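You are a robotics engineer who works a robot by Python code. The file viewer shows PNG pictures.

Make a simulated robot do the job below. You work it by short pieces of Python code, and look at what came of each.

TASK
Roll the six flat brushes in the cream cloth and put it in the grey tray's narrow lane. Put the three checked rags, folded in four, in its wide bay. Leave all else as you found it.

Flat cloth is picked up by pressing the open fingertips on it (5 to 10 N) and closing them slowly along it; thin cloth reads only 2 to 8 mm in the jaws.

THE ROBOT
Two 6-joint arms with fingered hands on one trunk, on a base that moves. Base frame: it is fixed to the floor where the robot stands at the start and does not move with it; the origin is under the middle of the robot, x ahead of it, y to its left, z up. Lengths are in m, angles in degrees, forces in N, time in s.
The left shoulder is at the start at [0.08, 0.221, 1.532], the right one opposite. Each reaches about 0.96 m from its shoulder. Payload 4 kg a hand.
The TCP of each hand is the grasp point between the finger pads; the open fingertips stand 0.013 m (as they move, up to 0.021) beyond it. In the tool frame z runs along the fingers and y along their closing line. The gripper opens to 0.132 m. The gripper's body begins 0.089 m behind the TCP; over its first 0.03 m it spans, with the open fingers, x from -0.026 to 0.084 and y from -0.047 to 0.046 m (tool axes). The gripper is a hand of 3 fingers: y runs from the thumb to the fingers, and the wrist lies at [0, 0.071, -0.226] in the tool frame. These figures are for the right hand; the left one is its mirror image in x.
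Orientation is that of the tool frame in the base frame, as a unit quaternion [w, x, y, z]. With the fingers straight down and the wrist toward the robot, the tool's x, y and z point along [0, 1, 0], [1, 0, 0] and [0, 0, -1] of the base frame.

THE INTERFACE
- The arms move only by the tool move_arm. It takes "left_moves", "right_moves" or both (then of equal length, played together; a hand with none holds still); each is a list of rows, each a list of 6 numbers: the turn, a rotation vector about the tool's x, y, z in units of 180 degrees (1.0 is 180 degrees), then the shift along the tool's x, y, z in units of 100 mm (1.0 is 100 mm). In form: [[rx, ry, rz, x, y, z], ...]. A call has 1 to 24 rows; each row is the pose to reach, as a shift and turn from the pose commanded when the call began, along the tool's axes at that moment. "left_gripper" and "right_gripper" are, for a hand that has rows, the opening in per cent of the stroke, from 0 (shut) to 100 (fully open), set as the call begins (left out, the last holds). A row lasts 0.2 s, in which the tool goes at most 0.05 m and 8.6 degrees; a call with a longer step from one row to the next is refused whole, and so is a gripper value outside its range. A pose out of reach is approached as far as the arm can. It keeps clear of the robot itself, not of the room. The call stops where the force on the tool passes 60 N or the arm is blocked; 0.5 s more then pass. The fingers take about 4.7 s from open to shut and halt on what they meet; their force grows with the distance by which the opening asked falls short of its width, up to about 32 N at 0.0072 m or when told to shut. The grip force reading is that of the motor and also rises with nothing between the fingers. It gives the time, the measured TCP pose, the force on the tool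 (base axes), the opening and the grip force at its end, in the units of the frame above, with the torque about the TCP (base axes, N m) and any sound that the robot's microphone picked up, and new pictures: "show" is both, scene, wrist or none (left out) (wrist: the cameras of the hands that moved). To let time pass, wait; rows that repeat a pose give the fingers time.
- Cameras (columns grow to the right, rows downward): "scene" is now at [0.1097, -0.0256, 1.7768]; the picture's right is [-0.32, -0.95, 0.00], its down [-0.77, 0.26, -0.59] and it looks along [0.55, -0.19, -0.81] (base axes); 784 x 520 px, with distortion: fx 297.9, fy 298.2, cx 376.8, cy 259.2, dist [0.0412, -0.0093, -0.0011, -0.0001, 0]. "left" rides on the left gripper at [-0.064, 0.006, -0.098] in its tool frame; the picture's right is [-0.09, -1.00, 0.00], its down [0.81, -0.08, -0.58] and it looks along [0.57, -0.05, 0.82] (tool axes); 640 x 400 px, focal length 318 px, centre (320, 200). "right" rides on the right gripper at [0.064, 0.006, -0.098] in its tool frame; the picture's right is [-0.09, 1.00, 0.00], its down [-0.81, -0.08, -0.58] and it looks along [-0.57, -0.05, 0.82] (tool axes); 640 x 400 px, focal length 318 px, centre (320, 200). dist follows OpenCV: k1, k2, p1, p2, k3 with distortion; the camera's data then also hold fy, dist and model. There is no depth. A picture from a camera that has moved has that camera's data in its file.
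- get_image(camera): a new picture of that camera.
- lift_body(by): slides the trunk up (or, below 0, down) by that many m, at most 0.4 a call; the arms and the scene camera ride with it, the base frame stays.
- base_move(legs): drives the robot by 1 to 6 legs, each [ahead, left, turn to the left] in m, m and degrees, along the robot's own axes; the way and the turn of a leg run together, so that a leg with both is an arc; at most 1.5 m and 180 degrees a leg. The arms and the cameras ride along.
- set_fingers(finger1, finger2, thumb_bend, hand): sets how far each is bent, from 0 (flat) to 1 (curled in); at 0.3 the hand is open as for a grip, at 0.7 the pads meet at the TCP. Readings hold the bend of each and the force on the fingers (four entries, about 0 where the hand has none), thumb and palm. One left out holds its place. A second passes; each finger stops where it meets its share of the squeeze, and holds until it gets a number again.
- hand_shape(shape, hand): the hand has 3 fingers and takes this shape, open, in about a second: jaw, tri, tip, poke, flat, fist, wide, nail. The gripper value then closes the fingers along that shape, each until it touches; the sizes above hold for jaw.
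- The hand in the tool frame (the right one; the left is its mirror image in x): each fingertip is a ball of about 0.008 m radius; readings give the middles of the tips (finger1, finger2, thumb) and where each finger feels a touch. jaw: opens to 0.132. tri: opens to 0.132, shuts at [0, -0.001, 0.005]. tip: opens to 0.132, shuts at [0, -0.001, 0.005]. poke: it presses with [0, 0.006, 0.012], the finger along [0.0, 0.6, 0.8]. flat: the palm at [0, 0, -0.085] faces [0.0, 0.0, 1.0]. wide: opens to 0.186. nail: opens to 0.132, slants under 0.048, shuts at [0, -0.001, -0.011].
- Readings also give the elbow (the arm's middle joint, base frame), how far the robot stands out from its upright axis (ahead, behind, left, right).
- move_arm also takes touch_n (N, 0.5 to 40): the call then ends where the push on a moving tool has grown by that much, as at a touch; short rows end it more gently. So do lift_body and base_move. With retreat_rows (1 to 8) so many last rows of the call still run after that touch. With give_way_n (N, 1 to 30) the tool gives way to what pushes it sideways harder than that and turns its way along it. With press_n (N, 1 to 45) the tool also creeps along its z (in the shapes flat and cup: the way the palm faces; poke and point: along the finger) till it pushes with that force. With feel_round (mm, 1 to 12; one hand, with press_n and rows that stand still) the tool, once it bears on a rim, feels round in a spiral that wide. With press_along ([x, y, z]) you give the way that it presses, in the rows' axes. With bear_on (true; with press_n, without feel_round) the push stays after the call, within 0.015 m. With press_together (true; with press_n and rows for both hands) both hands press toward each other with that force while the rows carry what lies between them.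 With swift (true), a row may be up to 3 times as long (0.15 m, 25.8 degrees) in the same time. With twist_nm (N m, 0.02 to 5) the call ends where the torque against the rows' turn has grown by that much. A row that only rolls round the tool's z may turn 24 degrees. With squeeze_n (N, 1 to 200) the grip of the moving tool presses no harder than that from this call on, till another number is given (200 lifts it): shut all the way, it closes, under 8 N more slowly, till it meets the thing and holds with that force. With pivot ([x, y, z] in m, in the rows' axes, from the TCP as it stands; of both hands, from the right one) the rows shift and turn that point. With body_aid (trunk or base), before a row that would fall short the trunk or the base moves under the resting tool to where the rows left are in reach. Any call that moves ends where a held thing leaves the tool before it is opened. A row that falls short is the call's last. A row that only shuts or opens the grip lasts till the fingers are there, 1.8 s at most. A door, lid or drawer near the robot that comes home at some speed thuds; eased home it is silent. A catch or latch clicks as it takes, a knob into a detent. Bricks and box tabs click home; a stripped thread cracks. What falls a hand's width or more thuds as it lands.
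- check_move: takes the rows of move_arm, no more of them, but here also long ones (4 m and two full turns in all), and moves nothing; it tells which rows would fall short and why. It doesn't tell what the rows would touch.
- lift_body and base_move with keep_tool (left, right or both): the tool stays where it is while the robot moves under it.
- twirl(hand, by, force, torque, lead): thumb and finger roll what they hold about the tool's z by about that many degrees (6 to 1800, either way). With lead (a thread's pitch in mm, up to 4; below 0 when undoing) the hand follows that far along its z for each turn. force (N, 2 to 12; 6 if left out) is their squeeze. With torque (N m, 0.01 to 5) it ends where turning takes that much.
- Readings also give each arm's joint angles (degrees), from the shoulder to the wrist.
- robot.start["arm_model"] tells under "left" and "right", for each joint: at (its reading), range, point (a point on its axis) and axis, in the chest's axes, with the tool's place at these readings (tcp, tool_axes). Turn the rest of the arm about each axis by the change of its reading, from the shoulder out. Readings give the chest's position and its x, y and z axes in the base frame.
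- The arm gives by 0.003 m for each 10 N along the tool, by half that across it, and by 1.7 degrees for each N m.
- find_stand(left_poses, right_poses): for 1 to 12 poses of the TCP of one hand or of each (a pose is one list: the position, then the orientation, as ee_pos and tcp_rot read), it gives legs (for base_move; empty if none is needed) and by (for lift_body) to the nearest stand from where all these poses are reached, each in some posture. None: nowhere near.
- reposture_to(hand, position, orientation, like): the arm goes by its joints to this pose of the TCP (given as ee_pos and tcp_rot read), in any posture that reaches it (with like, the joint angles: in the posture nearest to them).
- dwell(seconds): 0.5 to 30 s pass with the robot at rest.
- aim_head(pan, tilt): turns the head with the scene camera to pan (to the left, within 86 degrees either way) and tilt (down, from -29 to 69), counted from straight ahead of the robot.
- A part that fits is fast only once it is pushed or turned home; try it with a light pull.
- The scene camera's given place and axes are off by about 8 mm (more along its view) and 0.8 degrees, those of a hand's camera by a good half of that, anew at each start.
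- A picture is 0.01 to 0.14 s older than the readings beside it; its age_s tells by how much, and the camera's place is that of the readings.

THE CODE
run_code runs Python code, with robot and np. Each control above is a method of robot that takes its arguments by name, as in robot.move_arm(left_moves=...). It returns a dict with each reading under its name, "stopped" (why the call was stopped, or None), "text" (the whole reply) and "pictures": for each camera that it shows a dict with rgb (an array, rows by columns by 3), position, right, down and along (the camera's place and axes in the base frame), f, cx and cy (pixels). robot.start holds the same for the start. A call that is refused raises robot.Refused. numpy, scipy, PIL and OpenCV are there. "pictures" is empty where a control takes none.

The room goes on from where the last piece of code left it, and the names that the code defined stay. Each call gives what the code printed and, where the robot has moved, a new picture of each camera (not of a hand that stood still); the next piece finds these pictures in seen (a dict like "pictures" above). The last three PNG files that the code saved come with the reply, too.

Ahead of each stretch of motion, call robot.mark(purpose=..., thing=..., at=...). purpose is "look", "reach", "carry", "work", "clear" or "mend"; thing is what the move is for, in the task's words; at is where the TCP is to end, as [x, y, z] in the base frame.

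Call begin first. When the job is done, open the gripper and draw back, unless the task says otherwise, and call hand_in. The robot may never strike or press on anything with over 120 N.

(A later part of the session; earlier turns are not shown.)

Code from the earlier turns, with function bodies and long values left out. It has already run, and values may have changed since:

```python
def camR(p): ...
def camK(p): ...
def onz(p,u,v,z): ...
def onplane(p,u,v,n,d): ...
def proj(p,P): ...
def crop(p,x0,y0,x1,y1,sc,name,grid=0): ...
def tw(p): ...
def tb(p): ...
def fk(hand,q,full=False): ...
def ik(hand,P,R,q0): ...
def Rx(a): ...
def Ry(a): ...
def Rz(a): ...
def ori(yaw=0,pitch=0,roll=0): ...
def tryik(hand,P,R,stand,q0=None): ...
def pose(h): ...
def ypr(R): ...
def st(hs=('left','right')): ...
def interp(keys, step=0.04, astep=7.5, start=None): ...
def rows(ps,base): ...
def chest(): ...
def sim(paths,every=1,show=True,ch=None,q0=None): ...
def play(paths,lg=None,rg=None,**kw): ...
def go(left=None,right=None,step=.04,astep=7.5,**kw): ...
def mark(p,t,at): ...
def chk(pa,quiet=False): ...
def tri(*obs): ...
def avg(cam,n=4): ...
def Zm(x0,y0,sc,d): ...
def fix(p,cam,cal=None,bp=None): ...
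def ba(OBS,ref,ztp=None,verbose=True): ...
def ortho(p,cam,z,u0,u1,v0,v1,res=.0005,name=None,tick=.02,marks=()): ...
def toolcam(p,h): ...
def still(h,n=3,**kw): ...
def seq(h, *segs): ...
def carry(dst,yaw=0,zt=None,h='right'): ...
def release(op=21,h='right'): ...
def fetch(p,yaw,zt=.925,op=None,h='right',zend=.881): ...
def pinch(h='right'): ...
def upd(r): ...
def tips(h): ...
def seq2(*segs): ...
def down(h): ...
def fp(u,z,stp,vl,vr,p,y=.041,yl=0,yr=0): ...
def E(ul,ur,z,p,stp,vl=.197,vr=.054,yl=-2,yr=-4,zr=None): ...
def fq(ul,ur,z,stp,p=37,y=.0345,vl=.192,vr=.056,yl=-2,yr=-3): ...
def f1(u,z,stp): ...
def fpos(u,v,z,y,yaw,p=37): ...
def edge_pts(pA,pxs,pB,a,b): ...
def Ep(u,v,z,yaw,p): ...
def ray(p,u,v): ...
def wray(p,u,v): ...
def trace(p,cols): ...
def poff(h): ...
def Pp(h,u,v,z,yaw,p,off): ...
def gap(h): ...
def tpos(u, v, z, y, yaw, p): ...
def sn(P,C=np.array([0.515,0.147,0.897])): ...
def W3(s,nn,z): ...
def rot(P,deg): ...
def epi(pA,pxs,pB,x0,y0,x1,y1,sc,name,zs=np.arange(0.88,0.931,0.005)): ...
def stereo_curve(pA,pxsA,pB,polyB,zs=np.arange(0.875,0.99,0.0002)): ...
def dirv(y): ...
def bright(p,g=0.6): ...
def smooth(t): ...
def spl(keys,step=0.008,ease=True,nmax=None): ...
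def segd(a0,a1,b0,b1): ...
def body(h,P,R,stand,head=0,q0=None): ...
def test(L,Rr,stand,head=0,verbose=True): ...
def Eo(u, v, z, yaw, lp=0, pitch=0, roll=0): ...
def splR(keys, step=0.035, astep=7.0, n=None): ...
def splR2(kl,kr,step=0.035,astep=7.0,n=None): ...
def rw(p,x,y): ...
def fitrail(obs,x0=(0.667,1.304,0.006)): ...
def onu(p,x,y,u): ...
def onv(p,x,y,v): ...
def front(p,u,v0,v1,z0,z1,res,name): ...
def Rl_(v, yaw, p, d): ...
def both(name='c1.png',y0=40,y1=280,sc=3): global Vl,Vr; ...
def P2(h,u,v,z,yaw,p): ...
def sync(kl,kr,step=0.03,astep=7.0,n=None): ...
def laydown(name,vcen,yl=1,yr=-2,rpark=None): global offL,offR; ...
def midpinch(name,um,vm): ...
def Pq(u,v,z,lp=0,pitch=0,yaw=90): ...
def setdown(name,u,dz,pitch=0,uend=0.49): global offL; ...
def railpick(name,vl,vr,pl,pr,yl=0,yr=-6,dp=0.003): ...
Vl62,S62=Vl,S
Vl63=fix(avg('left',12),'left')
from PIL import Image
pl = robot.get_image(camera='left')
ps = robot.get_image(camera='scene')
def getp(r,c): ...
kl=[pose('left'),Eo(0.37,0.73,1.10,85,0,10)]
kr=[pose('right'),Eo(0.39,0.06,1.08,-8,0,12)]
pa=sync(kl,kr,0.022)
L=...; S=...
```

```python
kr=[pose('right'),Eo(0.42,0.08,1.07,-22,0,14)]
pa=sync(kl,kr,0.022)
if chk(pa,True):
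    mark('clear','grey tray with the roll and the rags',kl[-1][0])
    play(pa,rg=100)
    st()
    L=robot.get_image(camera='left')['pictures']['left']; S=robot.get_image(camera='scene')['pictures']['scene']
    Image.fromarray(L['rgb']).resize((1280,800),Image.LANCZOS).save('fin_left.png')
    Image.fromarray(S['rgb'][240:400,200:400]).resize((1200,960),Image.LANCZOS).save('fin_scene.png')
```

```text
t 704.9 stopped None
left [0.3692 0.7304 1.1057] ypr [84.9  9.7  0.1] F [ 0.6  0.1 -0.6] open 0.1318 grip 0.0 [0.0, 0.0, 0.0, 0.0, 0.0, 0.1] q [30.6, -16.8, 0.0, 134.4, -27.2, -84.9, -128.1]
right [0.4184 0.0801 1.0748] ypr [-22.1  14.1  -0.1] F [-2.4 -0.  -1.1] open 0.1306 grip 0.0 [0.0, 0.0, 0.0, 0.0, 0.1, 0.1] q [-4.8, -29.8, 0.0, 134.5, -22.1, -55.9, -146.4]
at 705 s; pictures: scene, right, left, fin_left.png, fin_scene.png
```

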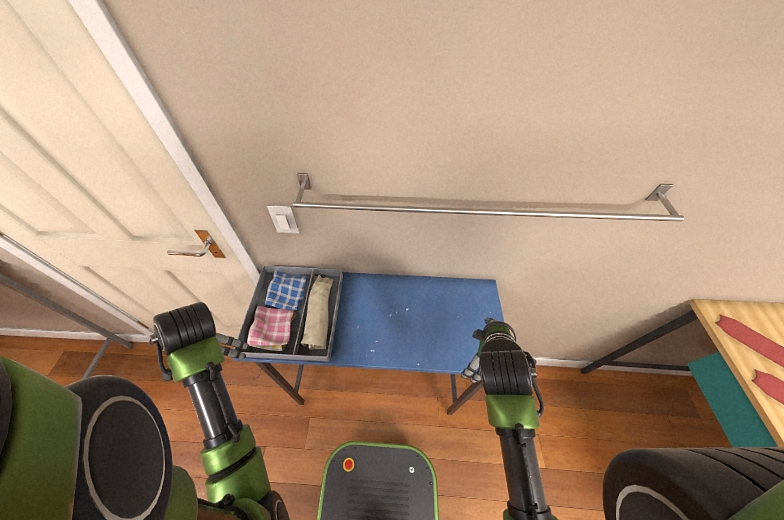

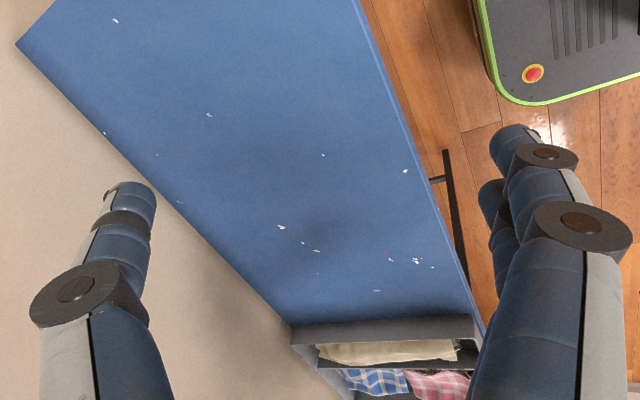

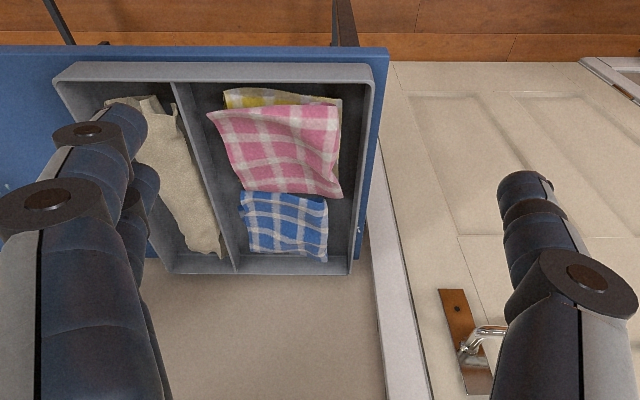

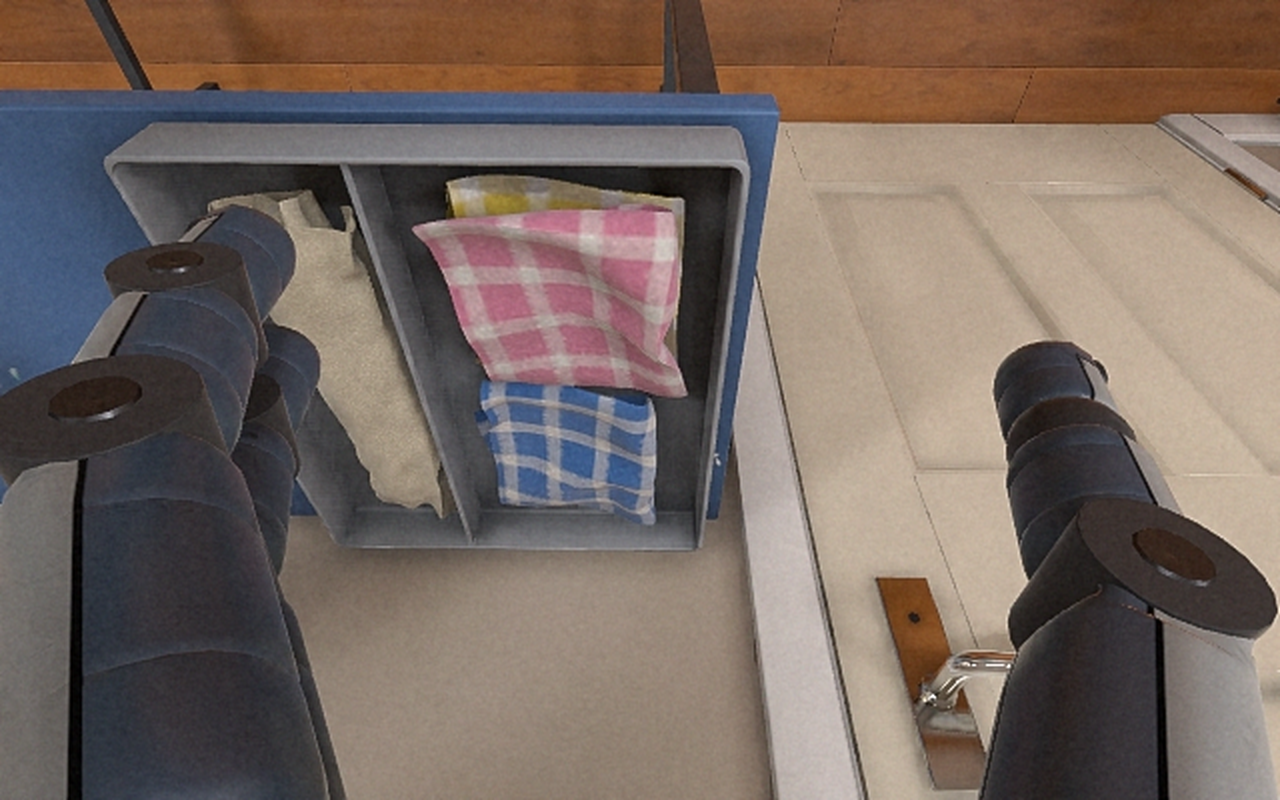

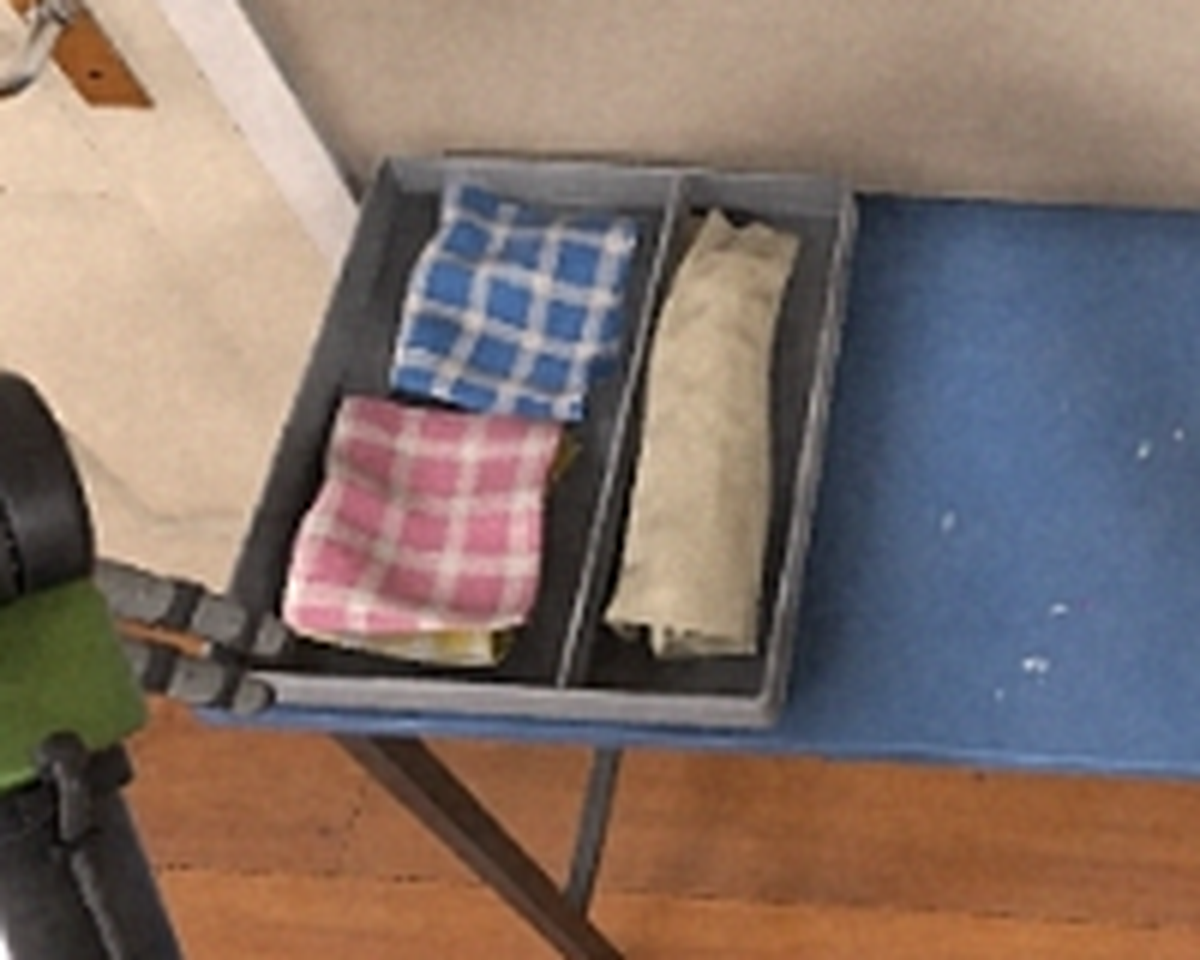

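Request:
hand_in()

```text
Handed in.
```

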